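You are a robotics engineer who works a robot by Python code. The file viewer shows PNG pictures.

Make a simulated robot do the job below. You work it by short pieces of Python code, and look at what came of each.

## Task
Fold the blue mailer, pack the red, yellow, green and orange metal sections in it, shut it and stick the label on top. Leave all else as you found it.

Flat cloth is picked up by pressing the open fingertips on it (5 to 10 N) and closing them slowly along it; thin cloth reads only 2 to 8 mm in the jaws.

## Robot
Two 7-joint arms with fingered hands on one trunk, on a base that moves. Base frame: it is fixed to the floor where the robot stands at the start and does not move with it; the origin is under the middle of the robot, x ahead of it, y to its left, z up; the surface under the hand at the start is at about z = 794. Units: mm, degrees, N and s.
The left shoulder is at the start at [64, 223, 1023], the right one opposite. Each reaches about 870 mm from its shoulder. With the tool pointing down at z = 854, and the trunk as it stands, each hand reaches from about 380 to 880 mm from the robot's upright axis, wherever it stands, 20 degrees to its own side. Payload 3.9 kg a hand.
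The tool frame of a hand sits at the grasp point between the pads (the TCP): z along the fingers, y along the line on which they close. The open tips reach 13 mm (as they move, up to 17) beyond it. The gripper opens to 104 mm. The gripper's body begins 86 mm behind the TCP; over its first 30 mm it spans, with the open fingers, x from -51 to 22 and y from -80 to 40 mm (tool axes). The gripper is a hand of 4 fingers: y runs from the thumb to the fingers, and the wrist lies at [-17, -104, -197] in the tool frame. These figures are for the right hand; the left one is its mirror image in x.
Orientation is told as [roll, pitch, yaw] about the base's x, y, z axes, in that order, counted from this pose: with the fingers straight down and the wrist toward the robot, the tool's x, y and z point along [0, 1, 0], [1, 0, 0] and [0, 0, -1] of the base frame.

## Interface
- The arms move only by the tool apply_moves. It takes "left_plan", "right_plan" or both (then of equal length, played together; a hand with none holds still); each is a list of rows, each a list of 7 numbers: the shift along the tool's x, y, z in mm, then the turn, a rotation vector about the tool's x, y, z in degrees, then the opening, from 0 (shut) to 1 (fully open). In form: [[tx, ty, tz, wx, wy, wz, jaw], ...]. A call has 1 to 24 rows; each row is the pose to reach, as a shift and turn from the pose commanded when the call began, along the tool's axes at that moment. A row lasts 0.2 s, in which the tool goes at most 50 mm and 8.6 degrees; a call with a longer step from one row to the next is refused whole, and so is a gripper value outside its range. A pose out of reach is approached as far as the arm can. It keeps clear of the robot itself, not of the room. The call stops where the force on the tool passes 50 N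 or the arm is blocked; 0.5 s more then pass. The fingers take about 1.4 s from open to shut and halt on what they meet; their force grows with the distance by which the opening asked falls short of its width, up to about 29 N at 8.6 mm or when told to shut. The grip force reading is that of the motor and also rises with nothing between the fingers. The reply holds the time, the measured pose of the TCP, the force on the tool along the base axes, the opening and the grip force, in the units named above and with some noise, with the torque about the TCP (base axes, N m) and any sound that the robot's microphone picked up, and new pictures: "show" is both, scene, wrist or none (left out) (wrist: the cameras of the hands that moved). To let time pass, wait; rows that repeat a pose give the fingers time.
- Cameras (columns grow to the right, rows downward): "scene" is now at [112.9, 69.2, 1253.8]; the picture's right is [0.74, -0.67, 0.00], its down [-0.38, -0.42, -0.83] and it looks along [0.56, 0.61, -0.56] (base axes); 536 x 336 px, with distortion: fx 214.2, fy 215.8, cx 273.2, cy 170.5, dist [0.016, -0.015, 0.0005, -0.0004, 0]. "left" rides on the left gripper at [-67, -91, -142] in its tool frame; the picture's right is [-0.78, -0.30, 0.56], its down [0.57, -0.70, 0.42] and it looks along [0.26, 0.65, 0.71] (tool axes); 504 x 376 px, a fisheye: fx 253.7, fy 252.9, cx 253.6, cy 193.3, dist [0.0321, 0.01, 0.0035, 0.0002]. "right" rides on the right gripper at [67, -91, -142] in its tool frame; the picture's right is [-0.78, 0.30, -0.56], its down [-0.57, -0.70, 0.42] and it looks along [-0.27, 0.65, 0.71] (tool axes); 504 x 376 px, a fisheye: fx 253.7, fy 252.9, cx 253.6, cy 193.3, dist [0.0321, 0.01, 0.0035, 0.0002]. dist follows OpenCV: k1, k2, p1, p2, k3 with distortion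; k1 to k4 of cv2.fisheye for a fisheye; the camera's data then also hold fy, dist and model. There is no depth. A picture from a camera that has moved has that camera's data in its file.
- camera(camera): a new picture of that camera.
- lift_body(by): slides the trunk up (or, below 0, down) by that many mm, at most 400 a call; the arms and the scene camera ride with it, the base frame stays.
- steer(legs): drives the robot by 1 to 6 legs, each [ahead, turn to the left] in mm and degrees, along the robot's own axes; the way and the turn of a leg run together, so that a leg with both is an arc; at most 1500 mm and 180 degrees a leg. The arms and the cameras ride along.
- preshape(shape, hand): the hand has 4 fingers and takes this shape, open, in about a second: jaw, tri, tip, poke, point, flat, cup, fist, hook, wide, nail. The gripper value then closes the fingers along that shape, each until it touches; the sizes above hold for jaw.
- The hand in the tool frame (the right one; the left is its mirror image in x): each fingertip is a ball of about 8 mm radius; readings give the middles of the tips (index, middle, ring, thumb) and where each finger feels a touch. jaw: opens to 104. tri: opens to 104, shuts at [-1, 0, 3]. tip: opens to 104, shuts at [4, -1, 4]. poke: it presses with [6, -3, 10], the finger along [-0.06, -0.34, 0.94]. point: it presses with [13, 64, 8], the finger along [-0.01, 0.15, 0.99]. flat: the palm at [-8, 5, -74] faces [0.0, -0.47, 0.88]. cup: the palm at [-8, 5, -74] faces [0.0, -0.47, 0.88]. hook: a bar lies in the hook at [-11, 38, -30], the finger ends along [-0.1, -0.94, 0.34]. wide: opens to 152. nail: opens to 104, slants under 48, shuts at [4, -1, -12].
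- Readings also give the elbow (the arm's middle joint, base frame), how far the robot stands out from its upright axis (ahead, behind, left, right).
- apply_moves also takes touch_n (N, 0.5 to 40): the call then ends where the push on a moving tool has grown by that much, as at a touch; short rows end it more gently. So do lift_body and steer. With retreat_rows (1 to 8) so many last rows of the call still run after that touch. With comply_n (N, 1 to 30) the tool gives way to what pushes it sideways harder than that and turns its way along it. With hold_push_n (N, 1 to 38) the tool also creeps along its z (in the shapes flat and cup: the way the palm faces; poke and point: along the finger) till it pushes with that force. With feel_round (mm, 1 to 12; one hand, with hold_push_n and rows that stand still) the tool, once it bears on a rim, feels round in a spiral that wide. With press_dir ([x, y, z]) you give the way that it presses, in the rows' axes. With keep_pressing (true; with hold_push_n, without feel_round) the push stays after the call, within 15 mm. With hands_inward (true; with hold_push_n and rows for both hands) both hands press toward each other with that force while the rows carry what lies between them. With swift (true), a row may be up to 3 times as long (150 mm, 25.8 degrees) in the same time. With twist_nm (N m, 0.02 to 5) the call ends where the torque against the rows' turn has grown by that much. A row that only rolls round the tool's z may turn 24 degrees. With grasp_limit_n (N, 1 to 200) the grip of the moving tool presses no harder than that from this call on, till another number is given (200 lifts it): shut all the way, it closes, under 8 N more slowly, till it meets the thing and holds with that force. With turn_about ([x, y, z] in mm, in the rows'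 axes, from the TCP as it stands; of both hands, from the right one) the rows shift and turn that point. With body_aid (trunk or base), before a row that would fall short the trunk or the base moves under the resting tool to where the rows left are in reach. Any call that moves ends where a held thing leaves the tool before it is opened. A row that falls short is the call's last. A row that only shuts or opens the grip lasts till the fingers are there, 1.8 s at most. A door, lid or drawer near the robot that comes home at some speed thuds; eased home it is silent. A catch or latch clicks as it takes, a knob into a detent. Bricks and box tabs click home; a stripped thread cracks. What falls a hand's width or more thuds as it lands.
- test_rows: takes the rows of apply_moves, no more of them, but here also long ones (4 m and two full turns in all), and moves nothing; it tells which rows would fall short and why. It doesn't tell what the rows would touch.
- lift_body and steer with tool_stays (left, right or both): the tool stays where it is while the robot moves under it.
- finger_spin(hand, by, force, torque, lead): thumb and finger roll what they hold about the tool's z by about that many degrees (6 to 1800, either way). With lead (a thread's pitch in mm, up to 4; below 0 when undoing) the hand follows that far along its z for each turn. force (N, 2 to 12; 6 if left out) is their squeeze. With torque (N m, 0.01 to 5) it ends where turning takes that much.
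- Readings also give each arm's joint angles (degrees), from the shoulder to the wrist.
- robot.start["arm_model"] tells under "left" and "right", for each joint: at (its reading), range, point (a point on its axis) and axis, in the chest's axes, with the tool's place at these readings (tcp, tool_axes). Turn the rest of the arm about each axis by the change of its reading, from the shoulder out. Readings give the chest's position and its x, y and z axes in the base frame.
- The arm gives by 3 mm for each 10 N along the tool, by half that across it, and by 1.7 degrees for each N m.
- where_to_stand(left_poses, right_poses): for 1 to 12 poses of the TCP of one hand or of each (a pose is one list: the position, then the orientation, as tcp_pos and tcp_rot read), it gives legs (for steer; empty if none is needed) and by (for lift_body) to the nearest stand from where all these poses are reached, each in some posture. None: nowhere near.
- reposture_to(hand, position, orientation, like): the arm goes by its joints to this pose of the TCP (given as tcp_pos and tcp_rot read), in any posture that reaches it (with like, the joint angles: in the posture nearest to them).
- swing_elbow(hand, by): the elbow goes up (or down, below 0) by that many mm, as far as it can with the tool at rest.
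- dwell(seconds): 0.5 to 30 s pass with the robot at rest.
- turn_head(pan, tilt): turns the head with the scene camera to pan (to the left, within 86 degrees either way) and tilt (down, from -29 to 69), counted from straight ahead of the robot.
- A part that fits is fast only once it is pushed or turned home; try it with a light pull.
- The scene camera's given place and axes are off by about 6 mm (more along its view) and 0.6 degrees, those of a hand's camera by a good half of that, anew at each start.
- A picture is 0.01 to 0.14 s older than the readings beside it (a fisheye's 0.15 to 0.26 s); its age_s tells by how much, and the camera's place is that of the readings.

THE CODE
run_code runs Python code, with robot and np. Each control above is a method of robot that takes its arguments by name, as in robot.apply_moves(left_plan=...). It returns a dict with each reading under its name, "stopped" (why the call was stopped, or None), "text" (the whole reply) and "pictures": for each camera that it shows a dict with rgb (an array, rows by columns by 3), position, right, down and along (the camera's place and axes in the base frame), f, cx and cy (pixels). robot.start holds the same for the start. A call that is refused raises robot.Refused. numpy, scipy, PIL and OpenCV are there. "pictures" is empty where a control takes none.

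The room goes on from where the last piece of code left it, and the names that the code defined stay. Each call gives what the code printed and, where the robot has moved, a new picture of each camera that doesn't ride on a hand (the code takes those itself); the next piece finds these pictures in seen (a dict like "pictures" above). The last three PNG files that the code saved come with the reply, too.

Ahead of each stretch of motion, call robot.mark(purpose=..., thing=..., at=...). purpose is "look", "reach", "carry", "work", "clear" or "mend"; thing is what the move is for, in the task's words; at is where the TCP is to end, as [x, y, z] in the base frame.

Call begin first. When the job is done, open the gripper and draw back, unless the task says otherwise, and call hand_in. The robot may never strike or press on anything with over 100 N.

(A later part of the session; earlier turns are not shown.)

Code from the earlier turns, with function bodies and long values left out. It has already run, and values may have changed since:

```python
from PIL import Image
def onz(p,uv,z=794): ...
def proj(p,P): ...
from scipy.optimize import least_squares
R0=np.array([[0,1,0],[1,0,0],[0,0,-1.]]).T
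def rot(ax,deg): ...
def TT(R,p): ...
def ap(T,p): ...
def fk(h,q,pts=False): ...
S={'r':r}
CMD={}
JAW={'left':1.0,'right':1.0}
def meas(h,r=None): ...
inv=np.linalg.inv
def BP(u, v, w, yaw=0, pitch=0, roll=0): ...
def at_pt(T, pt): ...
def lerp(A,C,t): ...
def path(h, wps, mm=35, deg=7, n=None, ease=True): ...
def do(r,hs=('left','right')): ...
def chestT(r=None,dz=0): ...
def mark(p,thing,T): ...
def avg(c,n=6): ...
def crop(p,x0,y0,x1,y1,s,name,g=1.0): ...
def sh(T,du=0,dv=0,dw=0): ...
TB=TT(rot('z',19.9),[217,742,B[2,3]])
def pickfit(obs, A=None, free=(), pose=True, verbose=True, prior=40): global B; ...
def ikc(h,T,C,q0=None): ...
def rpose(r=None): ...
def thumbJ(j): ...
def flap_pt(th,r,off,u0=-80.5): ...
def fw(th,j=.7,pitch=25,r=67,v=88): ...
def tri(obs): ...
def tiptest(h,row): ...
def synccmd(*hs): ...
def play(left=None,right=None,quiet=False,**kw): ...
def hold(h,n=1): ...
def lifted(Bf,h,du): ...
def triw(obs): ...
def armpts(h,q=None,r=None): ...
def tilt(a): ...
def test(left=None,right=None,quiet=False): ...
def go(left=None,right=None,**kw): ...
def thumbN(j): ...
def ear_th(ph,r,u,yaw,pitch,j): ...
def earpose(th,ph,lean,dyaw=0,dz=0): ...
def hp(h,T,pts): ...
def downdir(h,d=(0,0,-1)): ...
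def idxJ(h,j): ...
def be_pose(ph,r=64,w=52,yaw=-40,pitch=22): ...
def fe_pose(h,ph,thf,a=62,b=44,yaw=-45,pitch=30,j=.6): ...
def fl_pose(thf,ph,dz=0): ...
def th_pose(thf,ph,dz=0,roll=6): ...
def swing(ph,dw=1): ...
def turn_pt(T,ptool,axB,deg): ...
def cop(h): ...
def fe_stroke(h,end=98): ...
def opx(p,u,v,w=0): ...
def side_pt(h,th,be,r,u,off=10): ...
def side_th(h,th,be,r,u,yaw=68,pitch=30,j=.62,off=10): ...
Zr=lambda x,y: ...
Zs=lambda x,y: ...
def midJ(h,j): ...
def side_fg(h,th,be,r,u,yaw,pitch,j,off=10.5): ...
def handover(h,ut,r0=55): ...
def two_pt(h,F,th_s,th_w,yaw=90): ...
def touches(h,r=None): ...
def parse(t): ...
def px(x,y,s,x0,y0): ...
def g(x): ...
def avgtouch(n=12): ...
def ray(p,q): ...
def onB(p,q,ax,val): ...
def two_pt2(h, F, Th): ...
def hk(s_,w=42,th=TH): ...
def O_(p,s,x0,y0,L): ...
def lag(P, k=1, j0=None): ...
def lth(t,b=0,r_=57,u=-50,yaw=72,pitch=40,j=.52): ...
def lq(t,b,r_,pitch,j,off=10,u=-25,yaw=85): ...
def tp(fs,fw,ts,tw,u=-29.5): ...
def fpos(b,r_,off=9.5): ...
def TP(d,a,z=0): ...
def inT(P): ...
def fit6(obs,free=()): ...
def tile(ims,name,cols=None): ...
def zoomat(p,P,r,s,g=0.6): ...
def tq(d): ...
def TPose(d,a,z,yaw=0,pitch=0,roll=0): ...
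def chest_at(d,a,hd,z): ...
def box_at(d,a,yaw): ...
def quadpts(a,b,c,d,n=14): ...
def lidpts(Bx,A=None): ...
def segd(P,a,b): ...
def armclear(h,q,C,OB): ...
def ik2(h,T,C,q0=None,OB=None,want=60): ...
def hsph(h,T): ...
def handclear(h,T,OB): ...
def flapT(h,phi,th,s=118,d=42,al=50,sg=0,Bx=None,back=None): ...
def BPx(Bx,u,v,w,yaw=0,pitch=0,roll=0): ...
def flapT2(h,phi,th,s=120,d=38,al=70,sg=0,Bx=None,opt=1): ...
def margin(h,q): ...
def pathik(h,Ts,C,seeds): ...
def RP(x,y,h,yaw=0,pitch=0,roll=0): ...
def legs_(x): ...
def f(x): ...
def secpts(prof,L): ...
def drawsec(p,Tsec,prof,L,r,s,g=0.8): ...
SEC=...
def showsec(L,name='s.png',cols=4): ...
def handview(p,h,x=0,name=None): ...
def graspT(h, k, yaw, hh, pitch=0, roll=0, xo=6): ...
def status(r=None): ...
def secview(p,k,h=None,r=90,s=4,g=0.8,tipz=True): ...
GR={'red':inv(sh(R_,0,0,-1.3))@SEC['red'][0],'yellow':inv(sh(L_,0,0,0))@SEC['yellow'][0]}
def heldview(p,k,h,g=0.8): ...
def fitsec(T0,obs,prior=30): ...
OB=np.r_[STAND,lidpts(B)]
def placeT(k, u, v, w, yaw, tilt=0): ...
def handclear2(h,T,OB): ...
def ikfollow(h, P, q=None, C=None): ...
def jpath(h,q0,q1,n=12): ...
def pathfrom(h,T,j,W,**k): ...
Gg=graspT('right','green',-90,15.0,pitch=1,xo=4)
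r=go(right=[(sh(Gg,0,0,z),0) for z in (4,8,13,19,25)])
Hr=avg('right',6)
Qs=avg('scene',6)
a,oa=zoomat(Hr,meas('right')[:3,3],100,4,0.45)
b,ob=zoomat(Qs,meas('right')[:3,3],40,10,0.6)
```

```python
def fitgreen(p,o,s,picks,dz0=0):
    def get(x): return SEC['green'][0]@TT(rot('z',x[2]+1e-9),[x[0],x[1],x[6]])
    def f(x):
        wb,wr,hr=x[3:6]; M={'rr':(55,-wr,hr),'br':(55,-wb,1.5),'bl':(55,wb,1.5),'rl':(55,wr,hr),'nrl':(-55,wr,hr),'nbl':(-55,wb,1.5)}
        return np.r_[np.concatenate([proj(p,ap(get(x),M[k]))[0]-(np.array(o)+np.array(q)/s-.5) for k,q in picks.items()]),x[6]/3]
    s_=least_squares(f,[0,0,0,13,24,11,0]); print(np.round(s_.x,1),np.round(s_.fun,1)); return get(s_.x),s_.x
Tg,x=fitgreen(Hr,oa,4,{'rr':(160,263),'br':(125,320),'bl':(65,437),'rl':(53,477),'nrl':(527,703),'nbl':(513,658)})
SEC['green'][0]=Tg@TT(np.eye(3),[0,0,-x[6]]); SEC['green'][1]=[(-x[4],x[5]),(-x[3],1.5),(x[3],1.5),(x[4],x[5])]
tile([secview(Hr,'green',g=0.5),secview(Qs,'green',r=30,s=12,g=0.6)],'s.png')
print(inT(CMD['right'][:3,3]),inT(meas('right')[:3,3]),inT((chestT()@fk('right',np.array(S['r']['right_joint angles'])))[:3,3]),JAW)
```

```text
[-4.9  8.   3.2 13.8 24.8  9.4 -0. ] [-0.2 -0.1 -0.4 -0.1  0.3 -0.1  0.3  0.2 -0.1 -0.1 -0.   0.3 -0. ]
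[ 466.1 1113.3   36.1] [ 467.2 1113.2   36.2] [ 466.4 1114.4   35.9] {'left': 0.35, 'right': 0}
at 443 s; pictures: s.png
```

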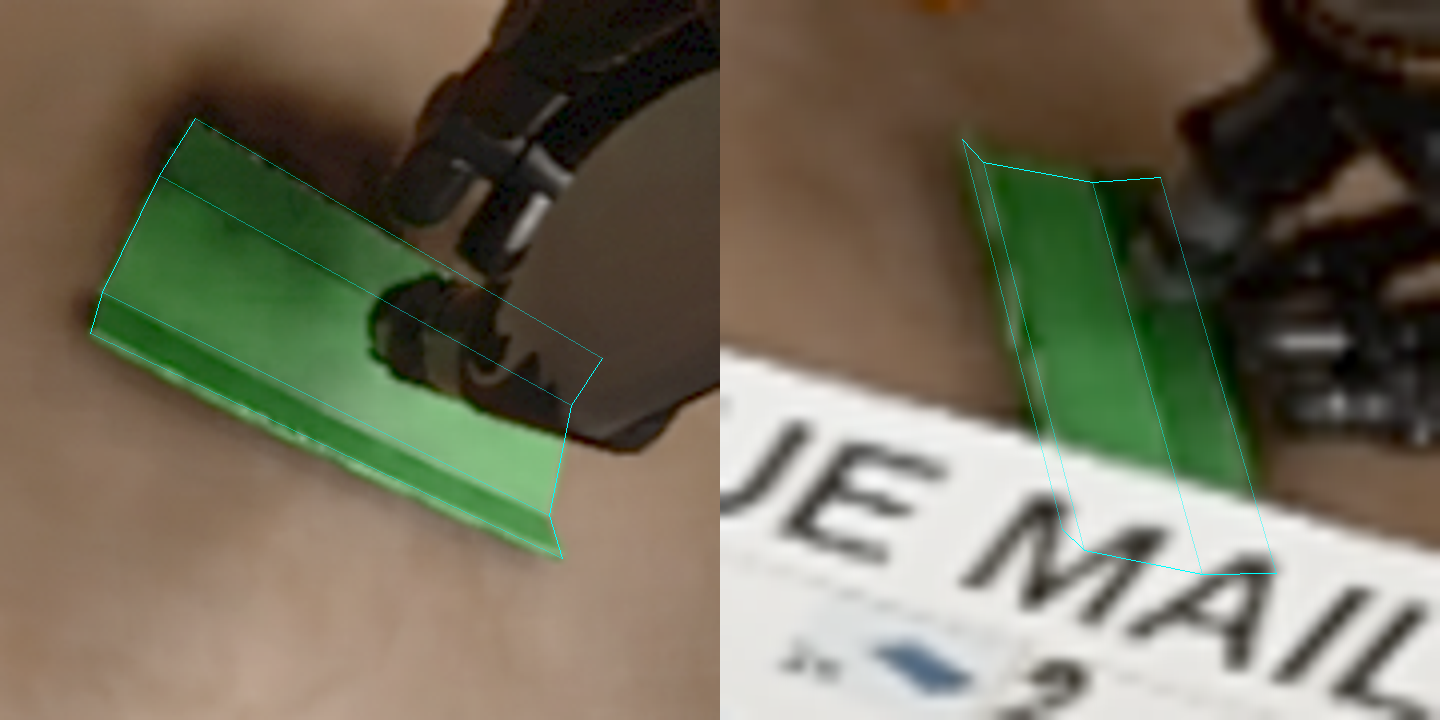

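```python
Gg=graspT('right','green',-90,15.0,pitch=1,xo=3)
mark('mend','green metal section',Gg)
T0=CMD['right']; JAW['right']=0.1
r=go(right=[(T0,0.56),(lerp(T0,Gg,0.15)@TT(np.eye(3),[0,0,-1]),0.56),(sh(Gg,0,0,12),0.56),(sh(Gg,0,0,4),0.56),(Gg,0.56)])
print(inT(meas('right')[:3,3]))
r=go(right=hold('right',5),hold_push_n=3)
print(inT(meas('right')[:3,3]),inT(CMD['right'][:3,3]),r['right_fingertips'])
Hr=avg('right',4); secview(Hr,'green',g=0.5).save('s.png')
```

```text
t 445.1 stopped: None
  > right joints allow a turn about the tool's z of: [110.0, -60.0]
  right B [ -57.1 -633.6   15.5] [  -0.2   -1.1 -108.8] F [-0.   0.1 -1.1] M [ 1. -1.  0.] w 56.3 gf 0.1 err [0.9 0.2] q [  45   95  -85   83 -116   63  -59]
[ 460.4 1105.3   15.5]
t 446.2 stopped: None
  > left_mean force: [0.06, 0.1, 0.32]
  > right_mean force: [0.03, -0.23, 2.26]
  > right_touch: [-, -, -, [4.1, -42.5, 11.9]]
  > right joints allow a turn about the tool's z of: [100.0, -60.0]
  right B [ -55.  -633.3   14.1] [   0.    -0.8 -108.9] F [-0.7  0.4  3. ] M [15. -6.  0.] w 55.9 gf 0.1 err [1.8 0.2] q [  45   95  -85   83 -116   63  -60]
[ 462.2 1104.1   14.1] [ 460.6 1104.2   13.1] [[10.3, 36.9, 4.4], [-10.4, 37.3, 4.3], [-33.3, 36.5, -0.4], [-0.1, -38.3, 2.0]]
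at 446 s; pictures: scene, s.png
```

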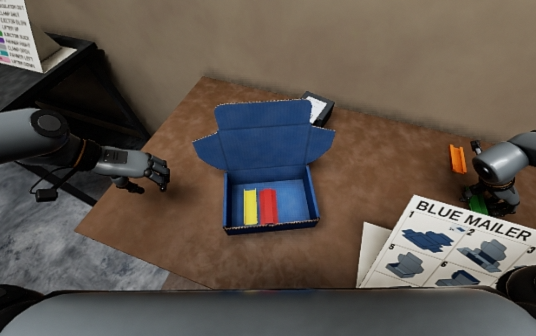

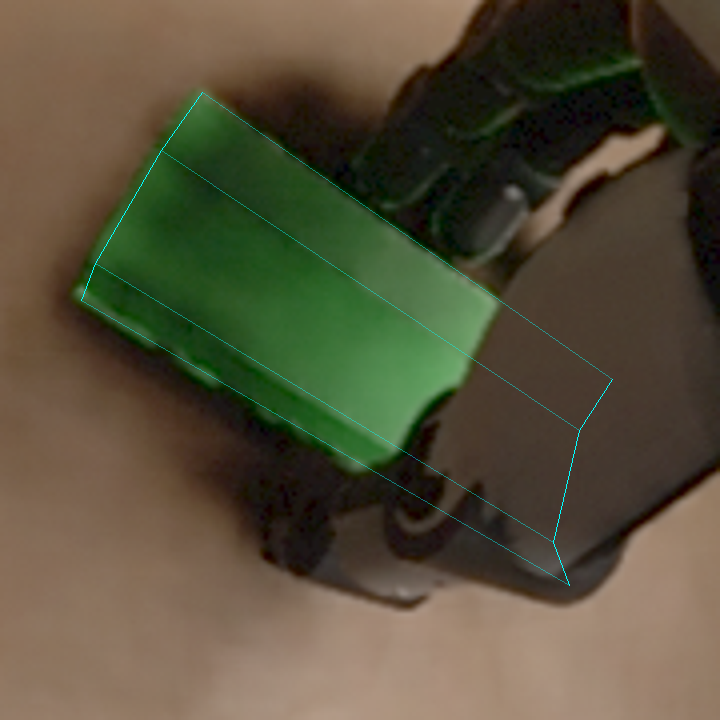

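```python
T0=CMD['right']; c=np.array([0,-40,12.]); T1=T0@TT(np.eye(3),c)@TT(rot('x',0.8),[0,0,0])@TT(np.eye(3),-c)
print(ap(inv(T0)@T1,[0,37,12]))
r=go(right=[(T1,0.56),(T1,0.0)],grasp_limit_n=7); print(r['right_fingertips'],inT(meas('right')[:3,3]))
Hr=avg('right',4); secview(Hr,'green',g=0.5).save('s.png')
```

```text
[-0.  37.  13.1]
t 447.3 stopped: None
  > right_touch: [[10.3, 23.1, 3.4], -, [-32.0, 22.5, 3.6], [1.3, -33.9, 9.4]]
  > right joints allow a turn about the tool's z of: [100.0, -60.0]
  right B [ -55.1 -633.9   14.1] [   0.1   -0.1 -108.9] F [0.  0.  1.9] M [11.  1.  0.] w 47.4 gf 7.3 err [2.3 0.1] q [  45   95  -85   83 -115   62  -60]
[[9.5, 30.3, 4.0], [-10.8, 30.1, 4.0], [-31.9, 27.7, 0.8], [0.1, -33.5, 4.0]] [ 462.3 1104.7   14.1]
at 447 s; pictures: scene, s.png
```

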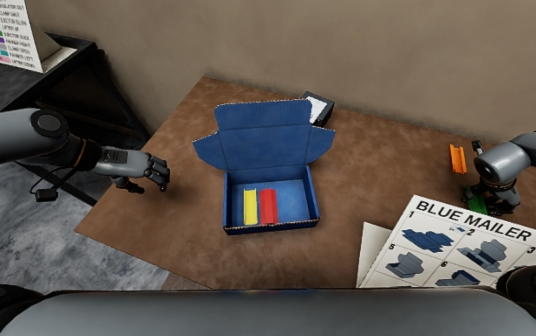

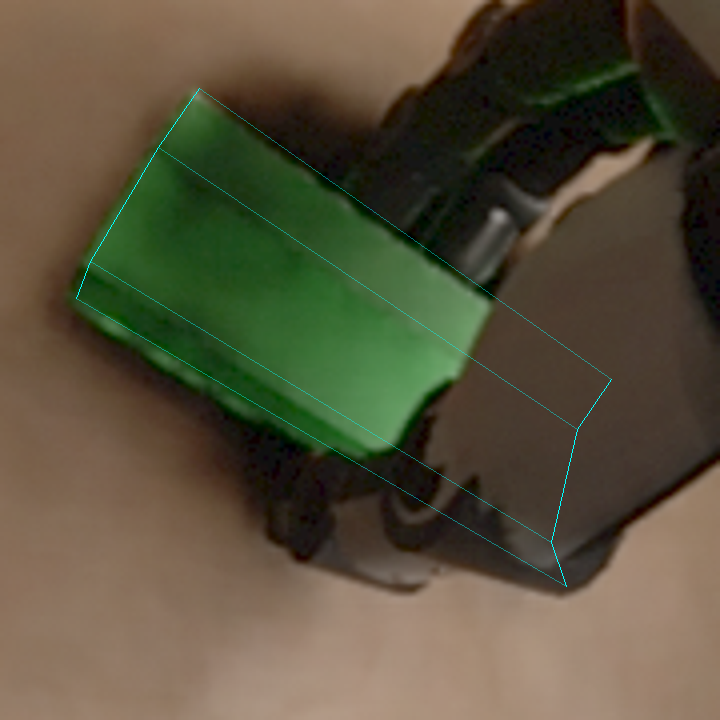

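```python
mark('carry','green metal section',BP(-8,-52,18,-90))
T0=CMD['right']; GR['green']=inv(T0)@SEC['green'][0]
r=go(right=[(sh(T0,0,0,z),0) for z in (2,5,10,17,25)]); print(r['right_fingertips'],inT(meas('right')[:3,3]))
Hr=avg('right',4); heldview(Hr,'green','right',0.5).save('s.png')
```

```text
t 448.8 stopped: None
  > right_touch: [[9.1, 23.5, 2.1], [-11.7, 23.4, 5.5], [-30.4, 22.2, 5.2], [-1.0, -25.9, 5.3]]
  > right joints allow a turn about the tool's z of: [120.0, -60.0]
  right B [ -56.8 -632.8   37.1] [   0.    -0.3 -108.8] F [-1.  -0.6 -0.5] M [ 1. -1.  1.] w 44.3 gf 7.0 err [0.6 0.1] q [  46   99  -84   86 -115   64  -61]
[[8.2, 29.1, 4.3], [-10.8, 30.1, 4.0], [-32.1, 26.8, 0.7], [-2.3, -33.2, 2.3]] [ 460.3 1104.4   37.1]
at 449 s; pictures: scene, s.png
```

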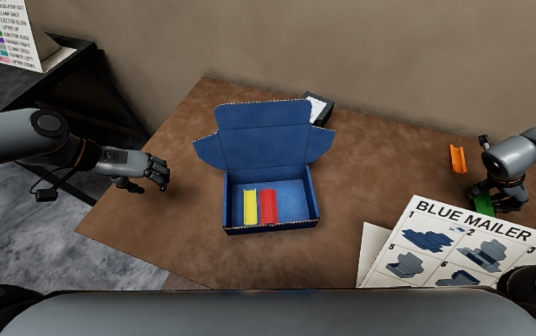

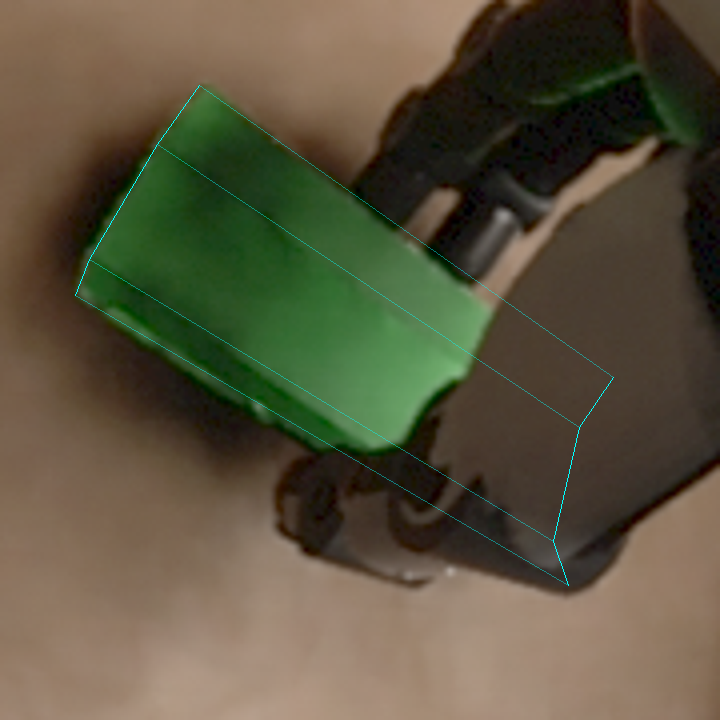

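```python
TPl=BP(-3,-54,20.5,-90,5)
Wg=[TPose(490,1040,62,-84),TPose(470,880,90,-78),BP(0,-215,125,-90,2),BP(-8,-120,122,-90,3),BP(-8,-62,110,-90,4),BP(-6,-53,70,-90,5),sh(TPl,0,0,12),TPl]
P=path('right',Wg,mm=44); print(len(P),[handclear2('right',T,OB)[0] for T,_ in P])
o=ikfollow('right',P); print([round(c) for _,_,c in o],np.round(o[-1][0]),max(e for _,e,_ in o))
print(test(right=P))
```

```text
19 [133, 147, 148, 141, 134, 127, 113, 92, 55, 27, 19, 11, 14, 17, 18, 15, 17, 3, -5]
[59, 72, 77, 79, 81, 84, 83, 74, 63, 59, 63, 72, 74, 80, 81, 79, 75, 73, 60] [  85.   19. -106.   89.  -99.   98.   -6.] 0.0005461965162722979
test 19 ['every row is in reach']
True
at 449 s; pictures: scene
```

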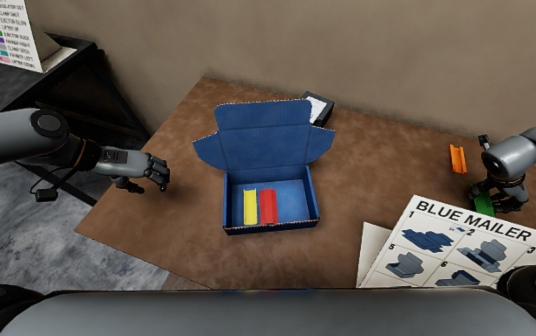

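```python
Wg=[TPose(490,1040,62,-84),TPose(462,880,90,-78),BP(-12,-215,125,-90,2),BP(-18,-120,122,-90,3),BP(-15,-62,110,-90,4),BP(-7,-53,70,-90,5),sh(TPl,0,0,12),TPl]
P=path('right',Wg,mm=44)
r=go(right=P); status(); print(r['right_fingertips'])
Hr=avg('right',4); crop(Hr,0,0,504,376,2,'r.png',0.6)
```

```text
t 449.5 stopped: stopped in row 2 (right hand): the held thing left the tool; the commanded pose is now the measured one
  > right joints allow a turn about the tool's z of: [120.0, -60.0]
  > stopped in row 2 (right hand): the held thing left the tool; the commanded pose is now the measured one
  right B [ -55.4 -632.9   40.9] [   0.    -0.2 -108.8] F [0.3 0.4 0.4] M [1. 0. 3.] w 26.5 gf 0.1 err [2.3 0.2] q [  46   99  -83   86 -114   65  -62]
left tcp [148.9 221.9 131.6] elbow [-181.4  142.6  525.6] arm clear 169 hand clear 59 chest 1215.9
right tcp [ 461.6 1103.9   40.9] elbow [ 189.2 1068.5  463.8] arm clear 53 hand clear 126 chest 1215.9
[[9.4, 19.9, 4.2], [-10.6, 21.1, 3.7], [-30.3, 20.7, 1.0], [0.0, -21.0, 2.8]]
at 450 s; pictures: scene, r.png
```

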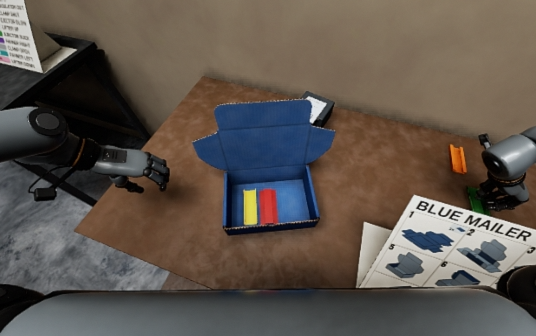

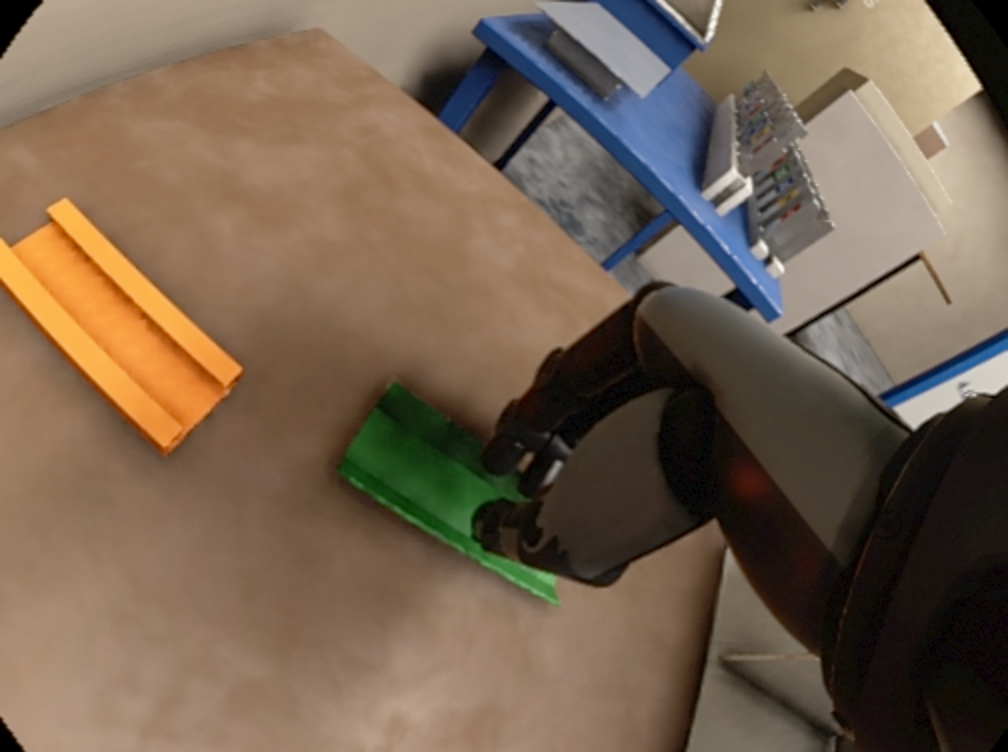

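```python
Hr=avg('right',8)
a,oa=zoomat(Hr,TP(460,1104,5),80,5,0.55); crop(Hr,0,80,160,240,5,'r.png',0.7); print(oa)
tile([a,Image.open('r.png')],'s.png')
```

```text
(152, 175)
at 450 s; pictures: r.png, s.png
```

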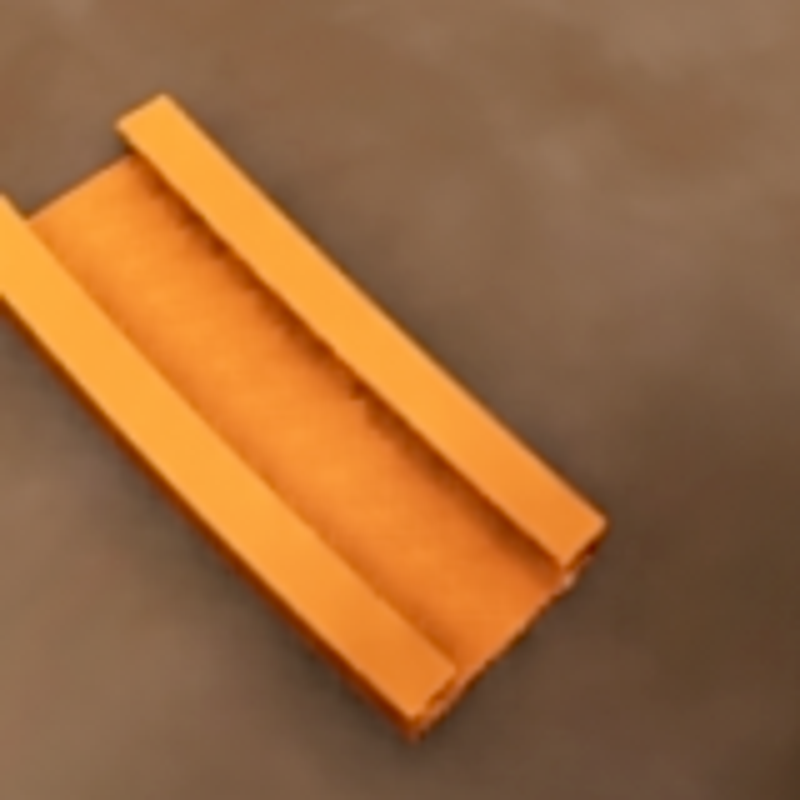

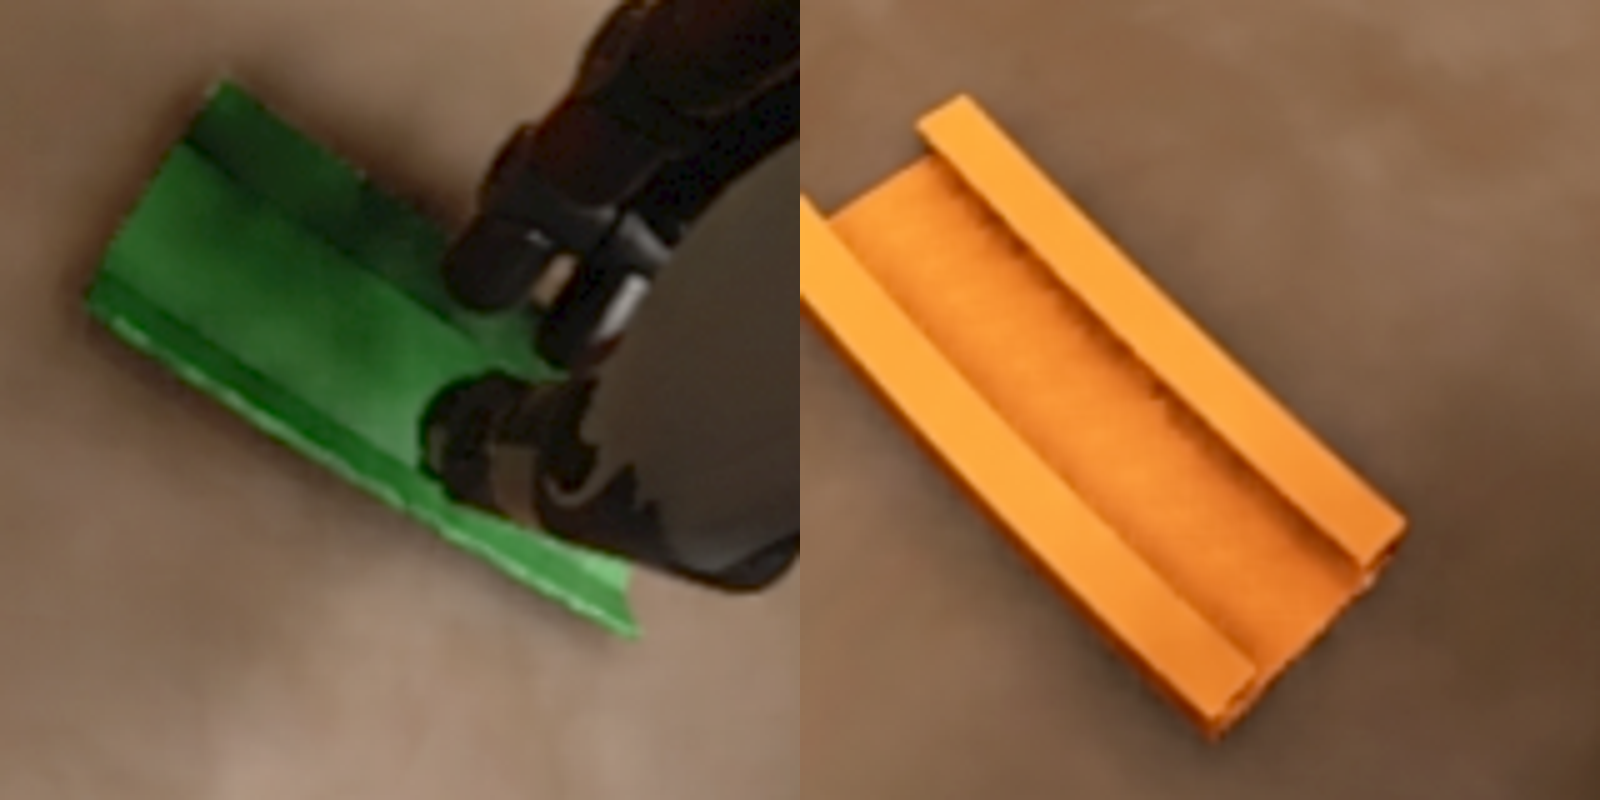

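```python
Tg,x=fitgreen(Hr,oa,5,{'rr':(222,78),'br':(183,137),'bl':(100,268),'rl':(86,305),'nrl':(640,640),'nbl':(626,592)})
SEC['green'][0]=Tg@TT(np.eye(3),[0,0,-x[6]])
picks={'frO':(165,93),'frI':(117,123),'nrO':(607,522),'nrI':(563,570),'nlI':(457,670),'nlO':(410,718),'nlB':(415,742)}
def geto(x): return SEC['orange'][0]@TT(rot('z',x[2]+1e-9),[x[0],x[1],0])
def f(x):
    wo,wi,h=x[3:6]; M={'frO':(55,-wo,h),'frI':(55,-wi,h),'nrO':(-55,-wo,h),'nrI':(-55,-wi,h),'nlI':(-55,wi,h),'nlO':(-55,wo,h),'nlB':(-55,wo,0.3)}
    return np.concatenate([proj(Hr,ap(geto(x),M[k]))[0]-(np.array([0,80])+np.array(q)/5-.5) for k,q in picks.items()])
s_=least_squares(f,[0,0,0,19,10,14]); print(np.round(s_.x,1),np.round(s_.fun,1))
SEC['orange'][0]=geto(s_.x); wo,wi,h=s_.x[3:6]; SEC['orange'][1]=[(-wi,h),(-wo,h),(-wo,0),(wo,0),(wo,h),(wi,h)]
for k in ('green','orange'): print(k,inT(SEC[k][0][:3,3]),np.degrees(np.arctan2(SEC[k][0][1,0],SEC[k][0][0,0]))-19.9)
Qs=avg('scene',6)
tile([secview(Qs,'green',r=25,s=12,g=0.6),secview(Qs,'orange',r=25,s=12,g=0.6)],'s.png')
```

```text
[ 1.9 -5.2 -0.3 14.3 24.2  9.   1.5] [ 0.5  0.  -0.2  0.2  0.1  0.2 -0.4 -0.1 -0.3 -0.5  0.1  0.2  0.5]
[ 0.7 -1.1 -0.3 20.8 11.  11.3] [ 0.1  0.3 -0.  -0.1 -0.2  0.5 -0.1 -0.7  0.4 -0.2  0.2  0.  -0.5  0.3]
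green [ 460.2 1109.9    0. ] 5.315920026663463
orange [ 619.7 1066.6    0. ] -0.2627201064127682
at 450 s; pictures: s.png
```

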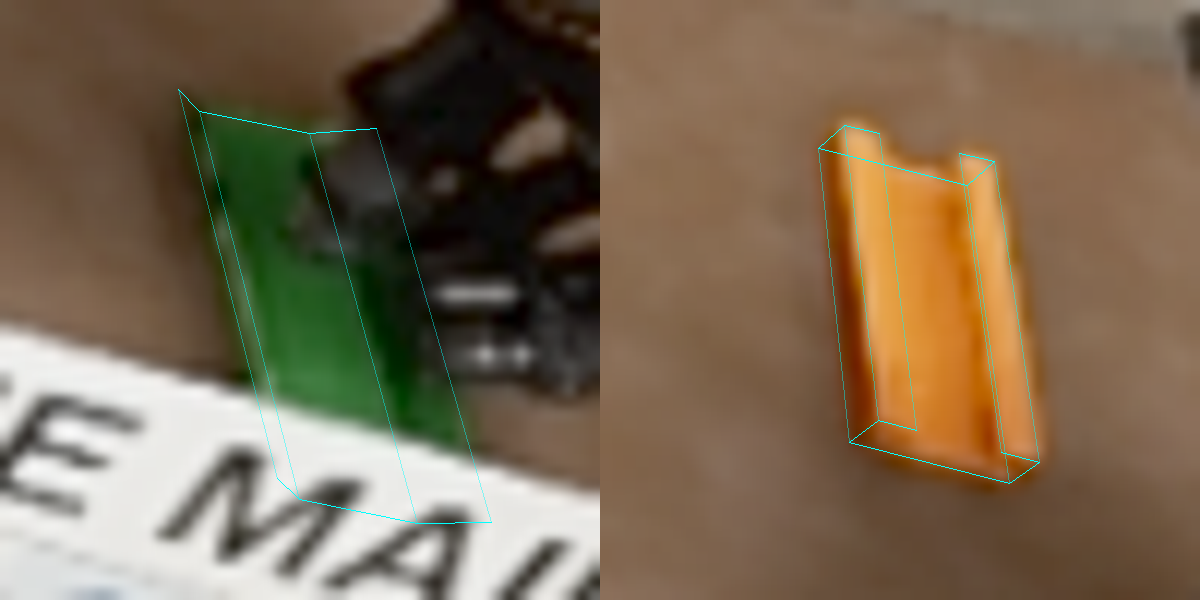

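```python
def gT(Tsec,hh,pitch=0,xo=1): return at_pt(Tsec@TT(rot('z',-90)@rot('y',-pitch+1e-9)@R0,[0,0,hh]),[-xo,0,0])
Gg=gT(SEC['green'][0],13.4,0.6); Go_=SEC['orange'][0]@TT(np.eye(3),[-10,0,0])
print(test(right=path('right',[Gg,gT(Go_,32),gT(SEC['orange'][0],13)])))
mark('mend','green metal section',Gg)
r=do(robot.preshape(shape='tri',hand='right'),('right',)); JAW['right']=1.0; synccmd('right'); print(r['right_fingertips'])
T0=CMD['right']
r=go(right=[(lerp(T0,Gg,0.3),0.8),(sh(Gg,0,0,12),0.62),(sh(Gg,0,0,5),0.56),(sh(Gg,0,0,1.5),0.56),(Gg,0.56)])
print(r['right_fingertips'],inT(meas('right')[:3,3]))
Hr=avg('right',4); secview(Hr,'green',g=0.5).save('s.png')
```

```text
test 7 ['every row is in reach']
True
t 451.2 stopped: None
  right B [ -55.  -632.6   40.8] [   0.    -0.3 -108.8] F [1.1 0.4 0.9] M [ 1. -2.  2.] w 97.0 gf 0.0 err [2.7 0.1] q [  46   99  -83   86 -114   65  -61]
[[12.9, 57.4, 3.6], [-10.6, 55.9, 5.2], [-29.8, -7.2, -51.8], [0.3, -56.9, 2.2]]
t 452.8 stopped: None
  > right_touch: [-, -, -, [3.6, -43.3, 12.7]]
  > right joints allow a turn about the tool's z of: [100.0, -60.0]
  right B [ -57.9 -638.    14.4] [   0.    -0.5 -109.2] F [0.3 2.2 1.9] M [ 9. -2.  1.] w 60.9 gf 7.1 err [1.  0.1] q [  44   95  -84   82 -115   62  -60]
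[[10.1, 37.6, 4.4], [-10.4, 36.4, 3.9], [-30.3, -6.8, -53.9], [-0.6, -37.8, 3.4]] [ 461.5 1109.6   14.4]
at 453 s; pictures: scene, s.png
```

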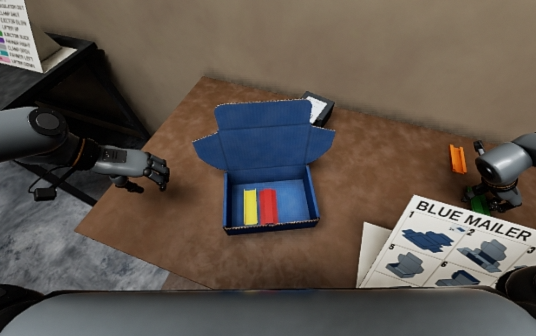

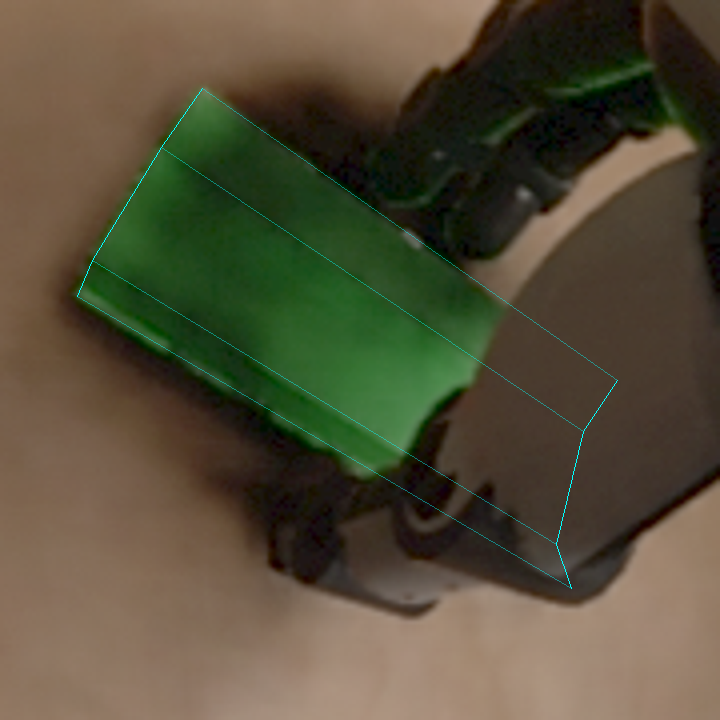

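```python
T0=sh(CMD['right'],0,0,0.6); GR['green']=inv(T0)@SEC['green'][0]
T1=SEC['orange'][0]@TT(np.eye(3),[-12,0,12.3])@inv(GR['green'])
def hop(f,z):
    T=lerp(T0,T1,f); T[2,3]=T0[2,3]+z; return T
P=[(T0,0.56),(T0,0.0),(hop(0.0,6),0),(hop(0.13,17),0),(hop(0.43,19),0),(hop(0.73,19),0),(hop(0.95,17),0),(hop(1,12.8),0)]
mark('mend','green metal section',T1)
r=go(right=P,grasp_limit_n=5); print(r['right_fingertips'],inT(meas('right')[:3,3]))
Hr=avg('right',4); tile([secview(Hr,'orange',g=0.5),heldview(Hr,'green','right',0.5)],'s.png')
```

```text
t 455.3 stopped: stopped in row 7 (right hand): the held thing left the tool; the commanded pose is now the measured one
  > right joints allow a turn about the tool's z of: [50.0, -60.0]
  > stopped in row 7 (right hand): the held thing left the tool; the commanded pose is now the measured one
  right B [  28.  -649.7   38. ] [   0.     0.  -112.5] F [-0.6 -0.4  0.9] M [ 0. -4.  3.] w 27.6 gf 0.1 err [3.4 0.4] q [  50   83  -79   63 -113   71  -69]
[[8.7, 21.2, 4.6], [-10.3, 24.8, 3.6], [-30.3, -6.8, -53.9], [0.0, -23.9, 3.8]] [ 544.4 1084.7   38. ]
at 456 s; pictures: scene, s.png
```

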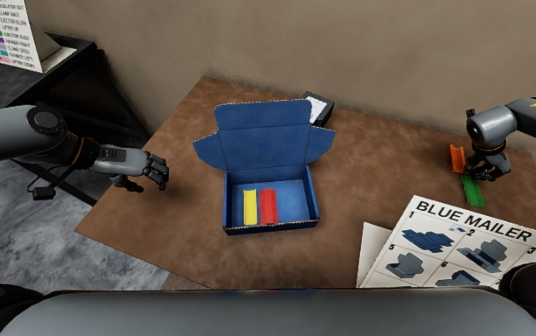

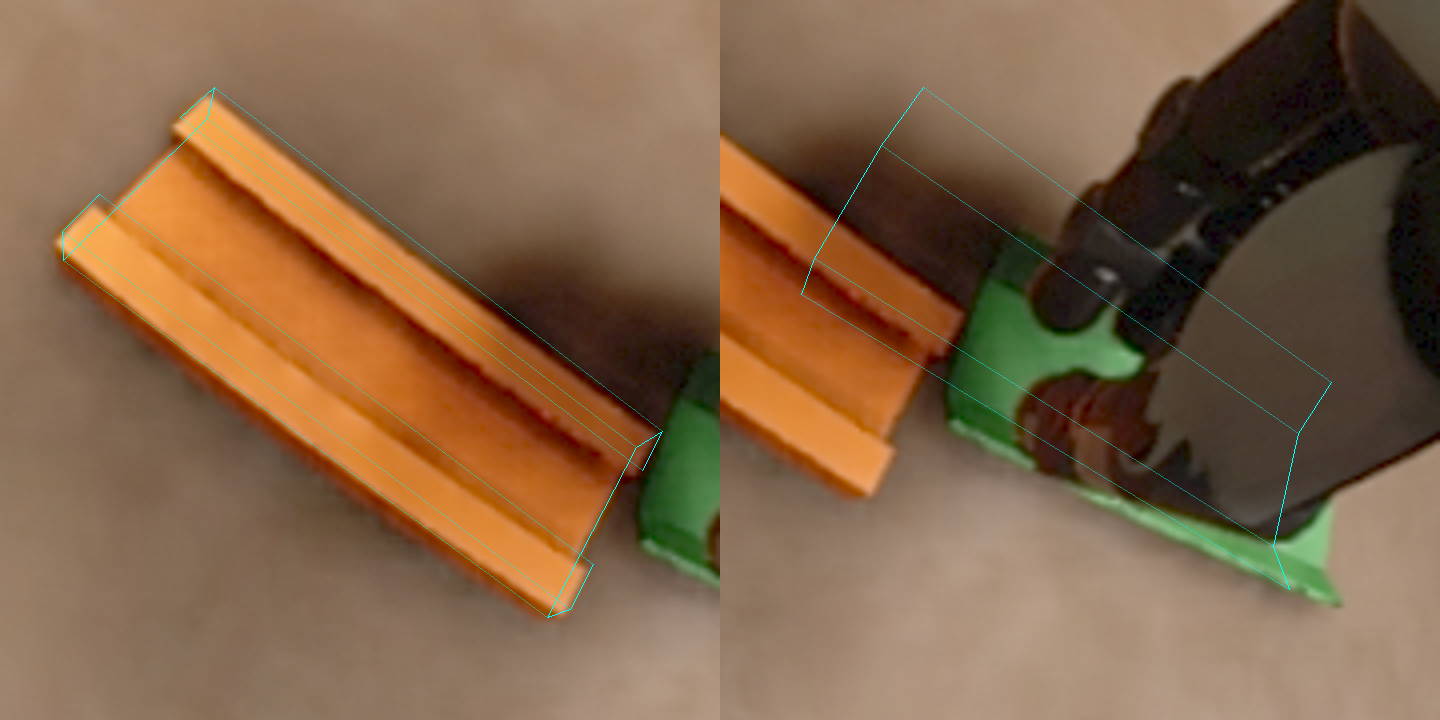

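```python
Hr=avg('right',8); Qs=avg('scene',6)
a,oa=zoomat(Hr,TP(520,1088,5),80,6,0.5); b,ob=zoomat(Qs,TP(530,1088,5),30,16,0.6); print(oa,ob)
tile([a,b],'s.png')
```

```text
(182, 185) (436, 152)
at 456 s; pictures: s.png
```

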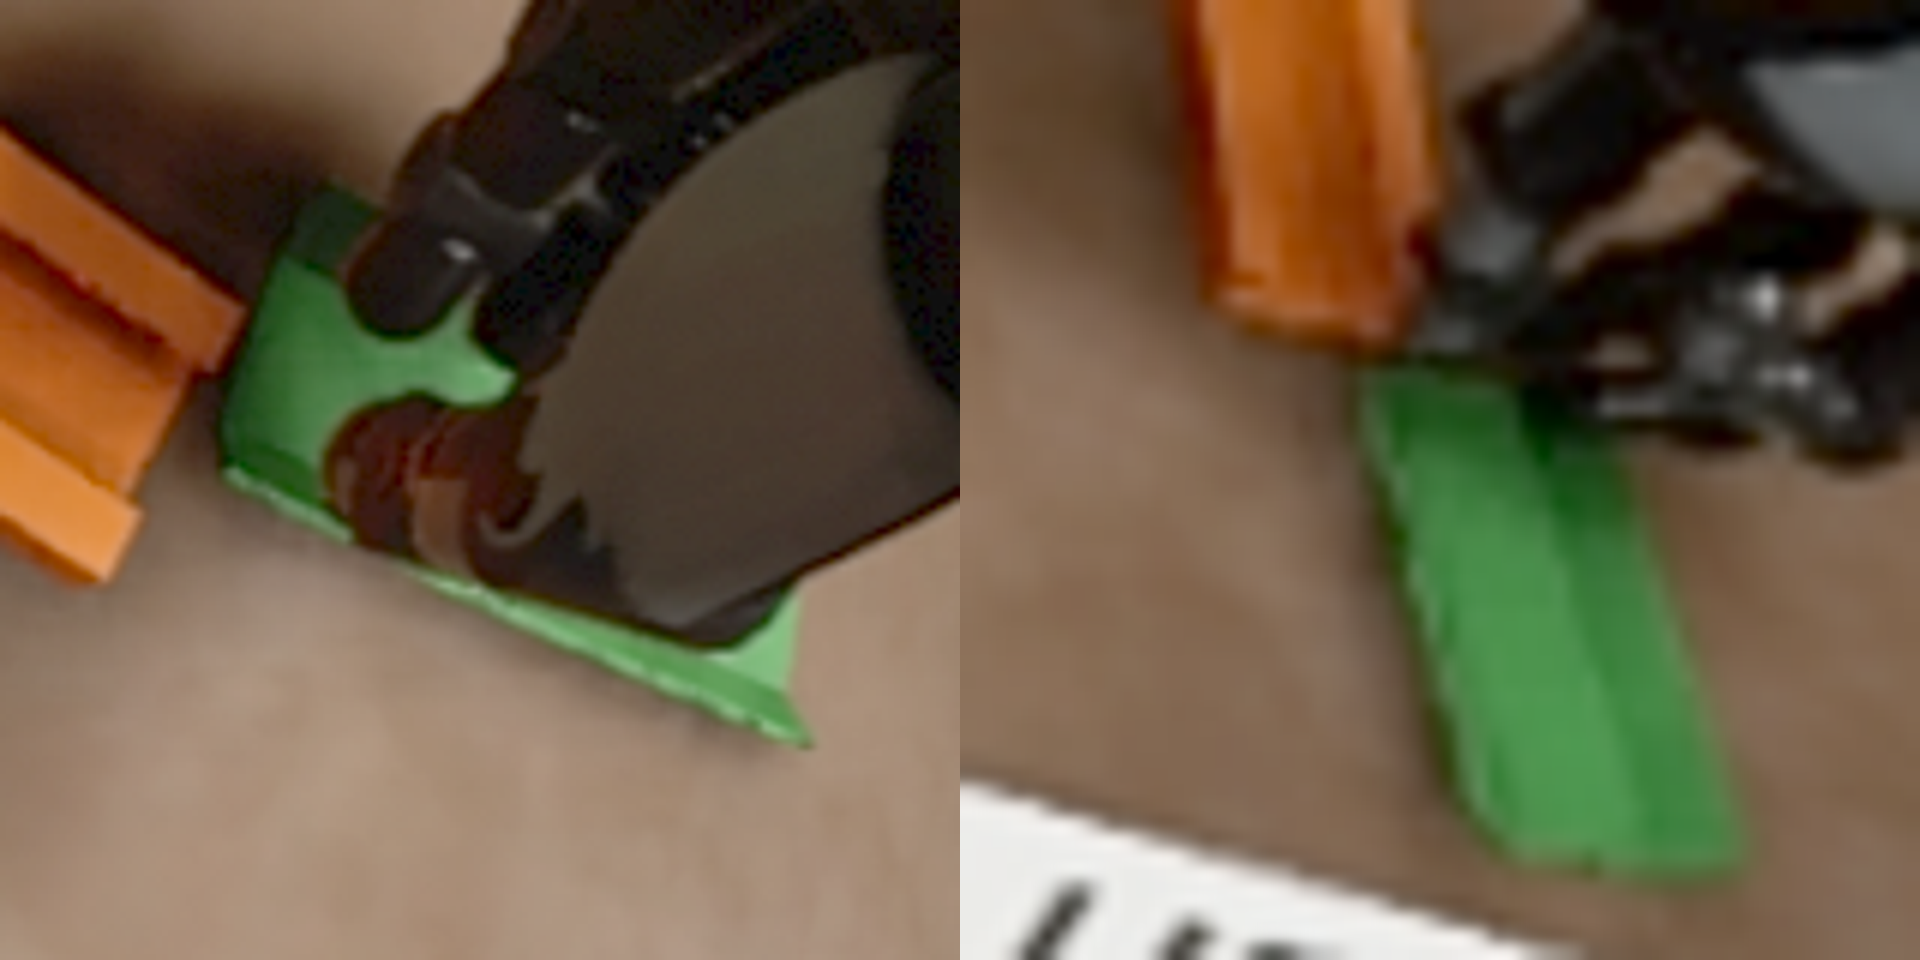

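```python
SEC['green'][0]=box_at(505,1095,8)
Tg,x=fitgreen(Hr,oa,6,{'rr':(332,183),'br':(283,252),'bl':(226,430),'rl':(222,474),'nrl':(812,747),'nbl':(784,690)})
SEC['green'][0]=Tg@TT(np.eye(3),[0,0,-x[6]])
for k,q in {'nrO':(248,305),'nlO':(103,582)}.items(): print(k,inT(onz(Hr,np.array([np.array(oa)+np.array(q)/6-.5]),TB[2,3]+11.3+x[6])[0]))
for k in ('green','orange'): print(k,inT(SEC[k][0][:3,3]),np.degrees(np.arctan2(SEC[k][0][1,0],SEC[k][0][0,0]))-19.9)
print(ap(inv(SEC['orange'][0])@SEC['green'][0],[[55,24,0],[55,-24,0]]))
```

```text
[-0.6 -1.2 -1.1 14.4 24.1  8.9 -1.6] [-0.7 -0.3  0.1  0.1 -0.4 -0.8  0.8  0.6 -0.1 -0.4  0.4  0.8 -0.5]
nrO [ 565.  1087.5    9.7]
nlO [ 565.4 1044.     9.7]
green [ 504.6 1096.3    0. ] 6.882860166357489
orange [ 619.7 1066.6    0. ] -0.2627201064127682
[[-63.3   0.4   0. ]
 [-57.4 -47.2   0. ]]
at 456 s; pictures: none, as the robot has not moved
```

```python
Gg=gT(SEC['green'][0],14.5,-0.1)
T0=CMD['right']; JAW['right']=0.3
r=go(right=[(lerp(T0,sh(Gg,0,0,20),0.5),0.54),(sh(Gg,0,0,20),0.54),(sh(Gg,0,0,10),0.54),(sh(Gg,0,0,3),0.54),(Gg,0.54)],grasp_limit_n=9)
r=go(right=hold('right',4),hold_push_n=3)
print(r['right_fingertips'],inT(meas('right')[:3,3]),inT(CMD['right'][:3,3]))
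Hr=avg('right',4); secview(Hr,'green',g=0.5).save('s.png')
```

```text
t 457.4 stopped: None
  > right_touch: [-, [-12.4, 35.3, 13.0], -, -]
  > right joints allow a turn about the tool's z of: [70.0, -60.0]
  right B [ -11.1 -642.7   14.4] [   0.1    0.3 -107.7] F [-0.9  0.1  0.6] M [-3. -1.  1.] w 52.9 gf 0.0 err [1.8 0.2] q [  45   89  -81   74 -114   64  -66]
t 458.4 stopped: None
  > left_mean force: [-0.23, -0.15, 0.34]
  > right_mean force: [0.02, -0.26, 2.5]
  > right_touch: [[15.4, 38.4, 11.9], [-11.5, 33.6, 12.3], -, -]
  > right joints allow a turn about the tool's z of: [70.0, -60.0]
  right B [ -12.8 -643.3   13.6] [   0.1    0.3 -107.9] F [-0.6  0.8  2.5] M [-5.  2. -3.] w 55.6 gf 0.1 err [1.3 0.3] q [  45   89  -81   73 -114   64  -66]
[[10.2, 36.2, 3.6], [-11.2, 36.0, 3.3], [-30.3, -6.8, -53.9], [0.5, -36.8, 2.7]] [ 504.6 1095.8   13.6] [ 505.4 1095.1   12.7]
at 458 s; pictures: scene, s.png
```

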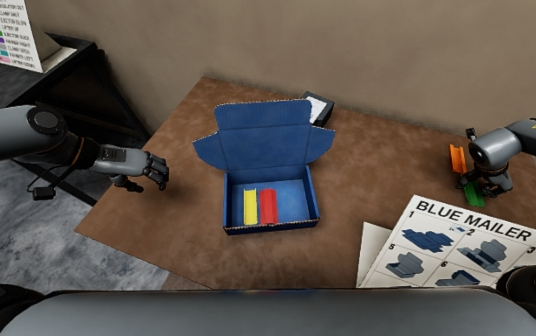

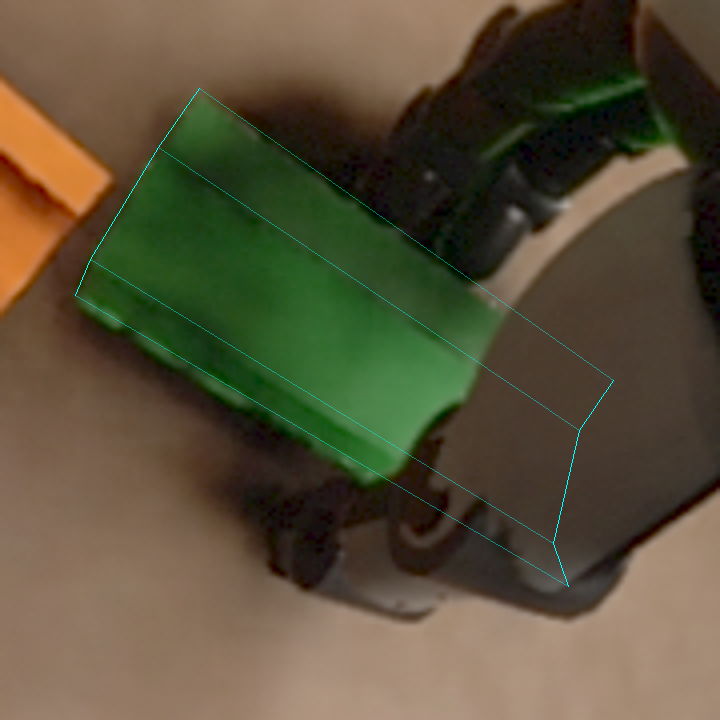

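```python
c=np.array([0,36,12.]); T0=CMD['right']@TT(np.eye(3),c)@TT(rot('x',-0.7),[0,0,0])@TT(np.eye(3),-c)
print(ap(inv(CMD['right'])@T0,[0,-40,12]))
GR['green']=inv(T0)@SEC['green'][0]@TT(np.eye(3),[0,1,0])
def onor(x,z): 
    T=SEC['orange'][0]@TT(np.eye(3),[x,0,0])@inv(GR['green']); T[2,3]=T0[2,3]+z; return T
up=lerp(T0,onor(-116,0),0.6); up[2,3]=T0[2,3]+21
P=[(T0,0.54),(T0,0.0),(up,0),(onor(-72,20),0),(onor(-38,16),0),(onor(-30,13),0)]
mark('mend','green metal section',P[-1][0])
r=go(right=P,grasp_limit_n=8); print(r['right_fingertips'],inT(meas('right')[:3,3]))
Hr=avg('right',4); tile([secview(Hr,'orange',g=0.5),heldview(Hr,'green','right',0.5)],'s.png')
```

```text
[  0.  -40.   12.9]
t 460.1 stopped: None
  > right_touch: [[13.5, 17.9, 13.8], -, -, -]
  > right joints allow a turn about the tool's z of: [20.0, -70.0]
  right B [  77.  -651.7   25. ] [  -0.2   -0.4 -114.9] F [ 1.   0.  -0.2] M [-2.  2. -1.] w 40.6 gf 0.6 err [0.8 0.2] q [  53   71  -77   47 -114   73  -73]
[[7.8, 17.9, 4.4], [-10.8, 32.5, 4.9], [-30.3, -6.8, -53.9], [-1.2, -34.0, 3.2]] [ 589.9 1066.3   25. ]
at 461 s; pictures: scene, s.png
```

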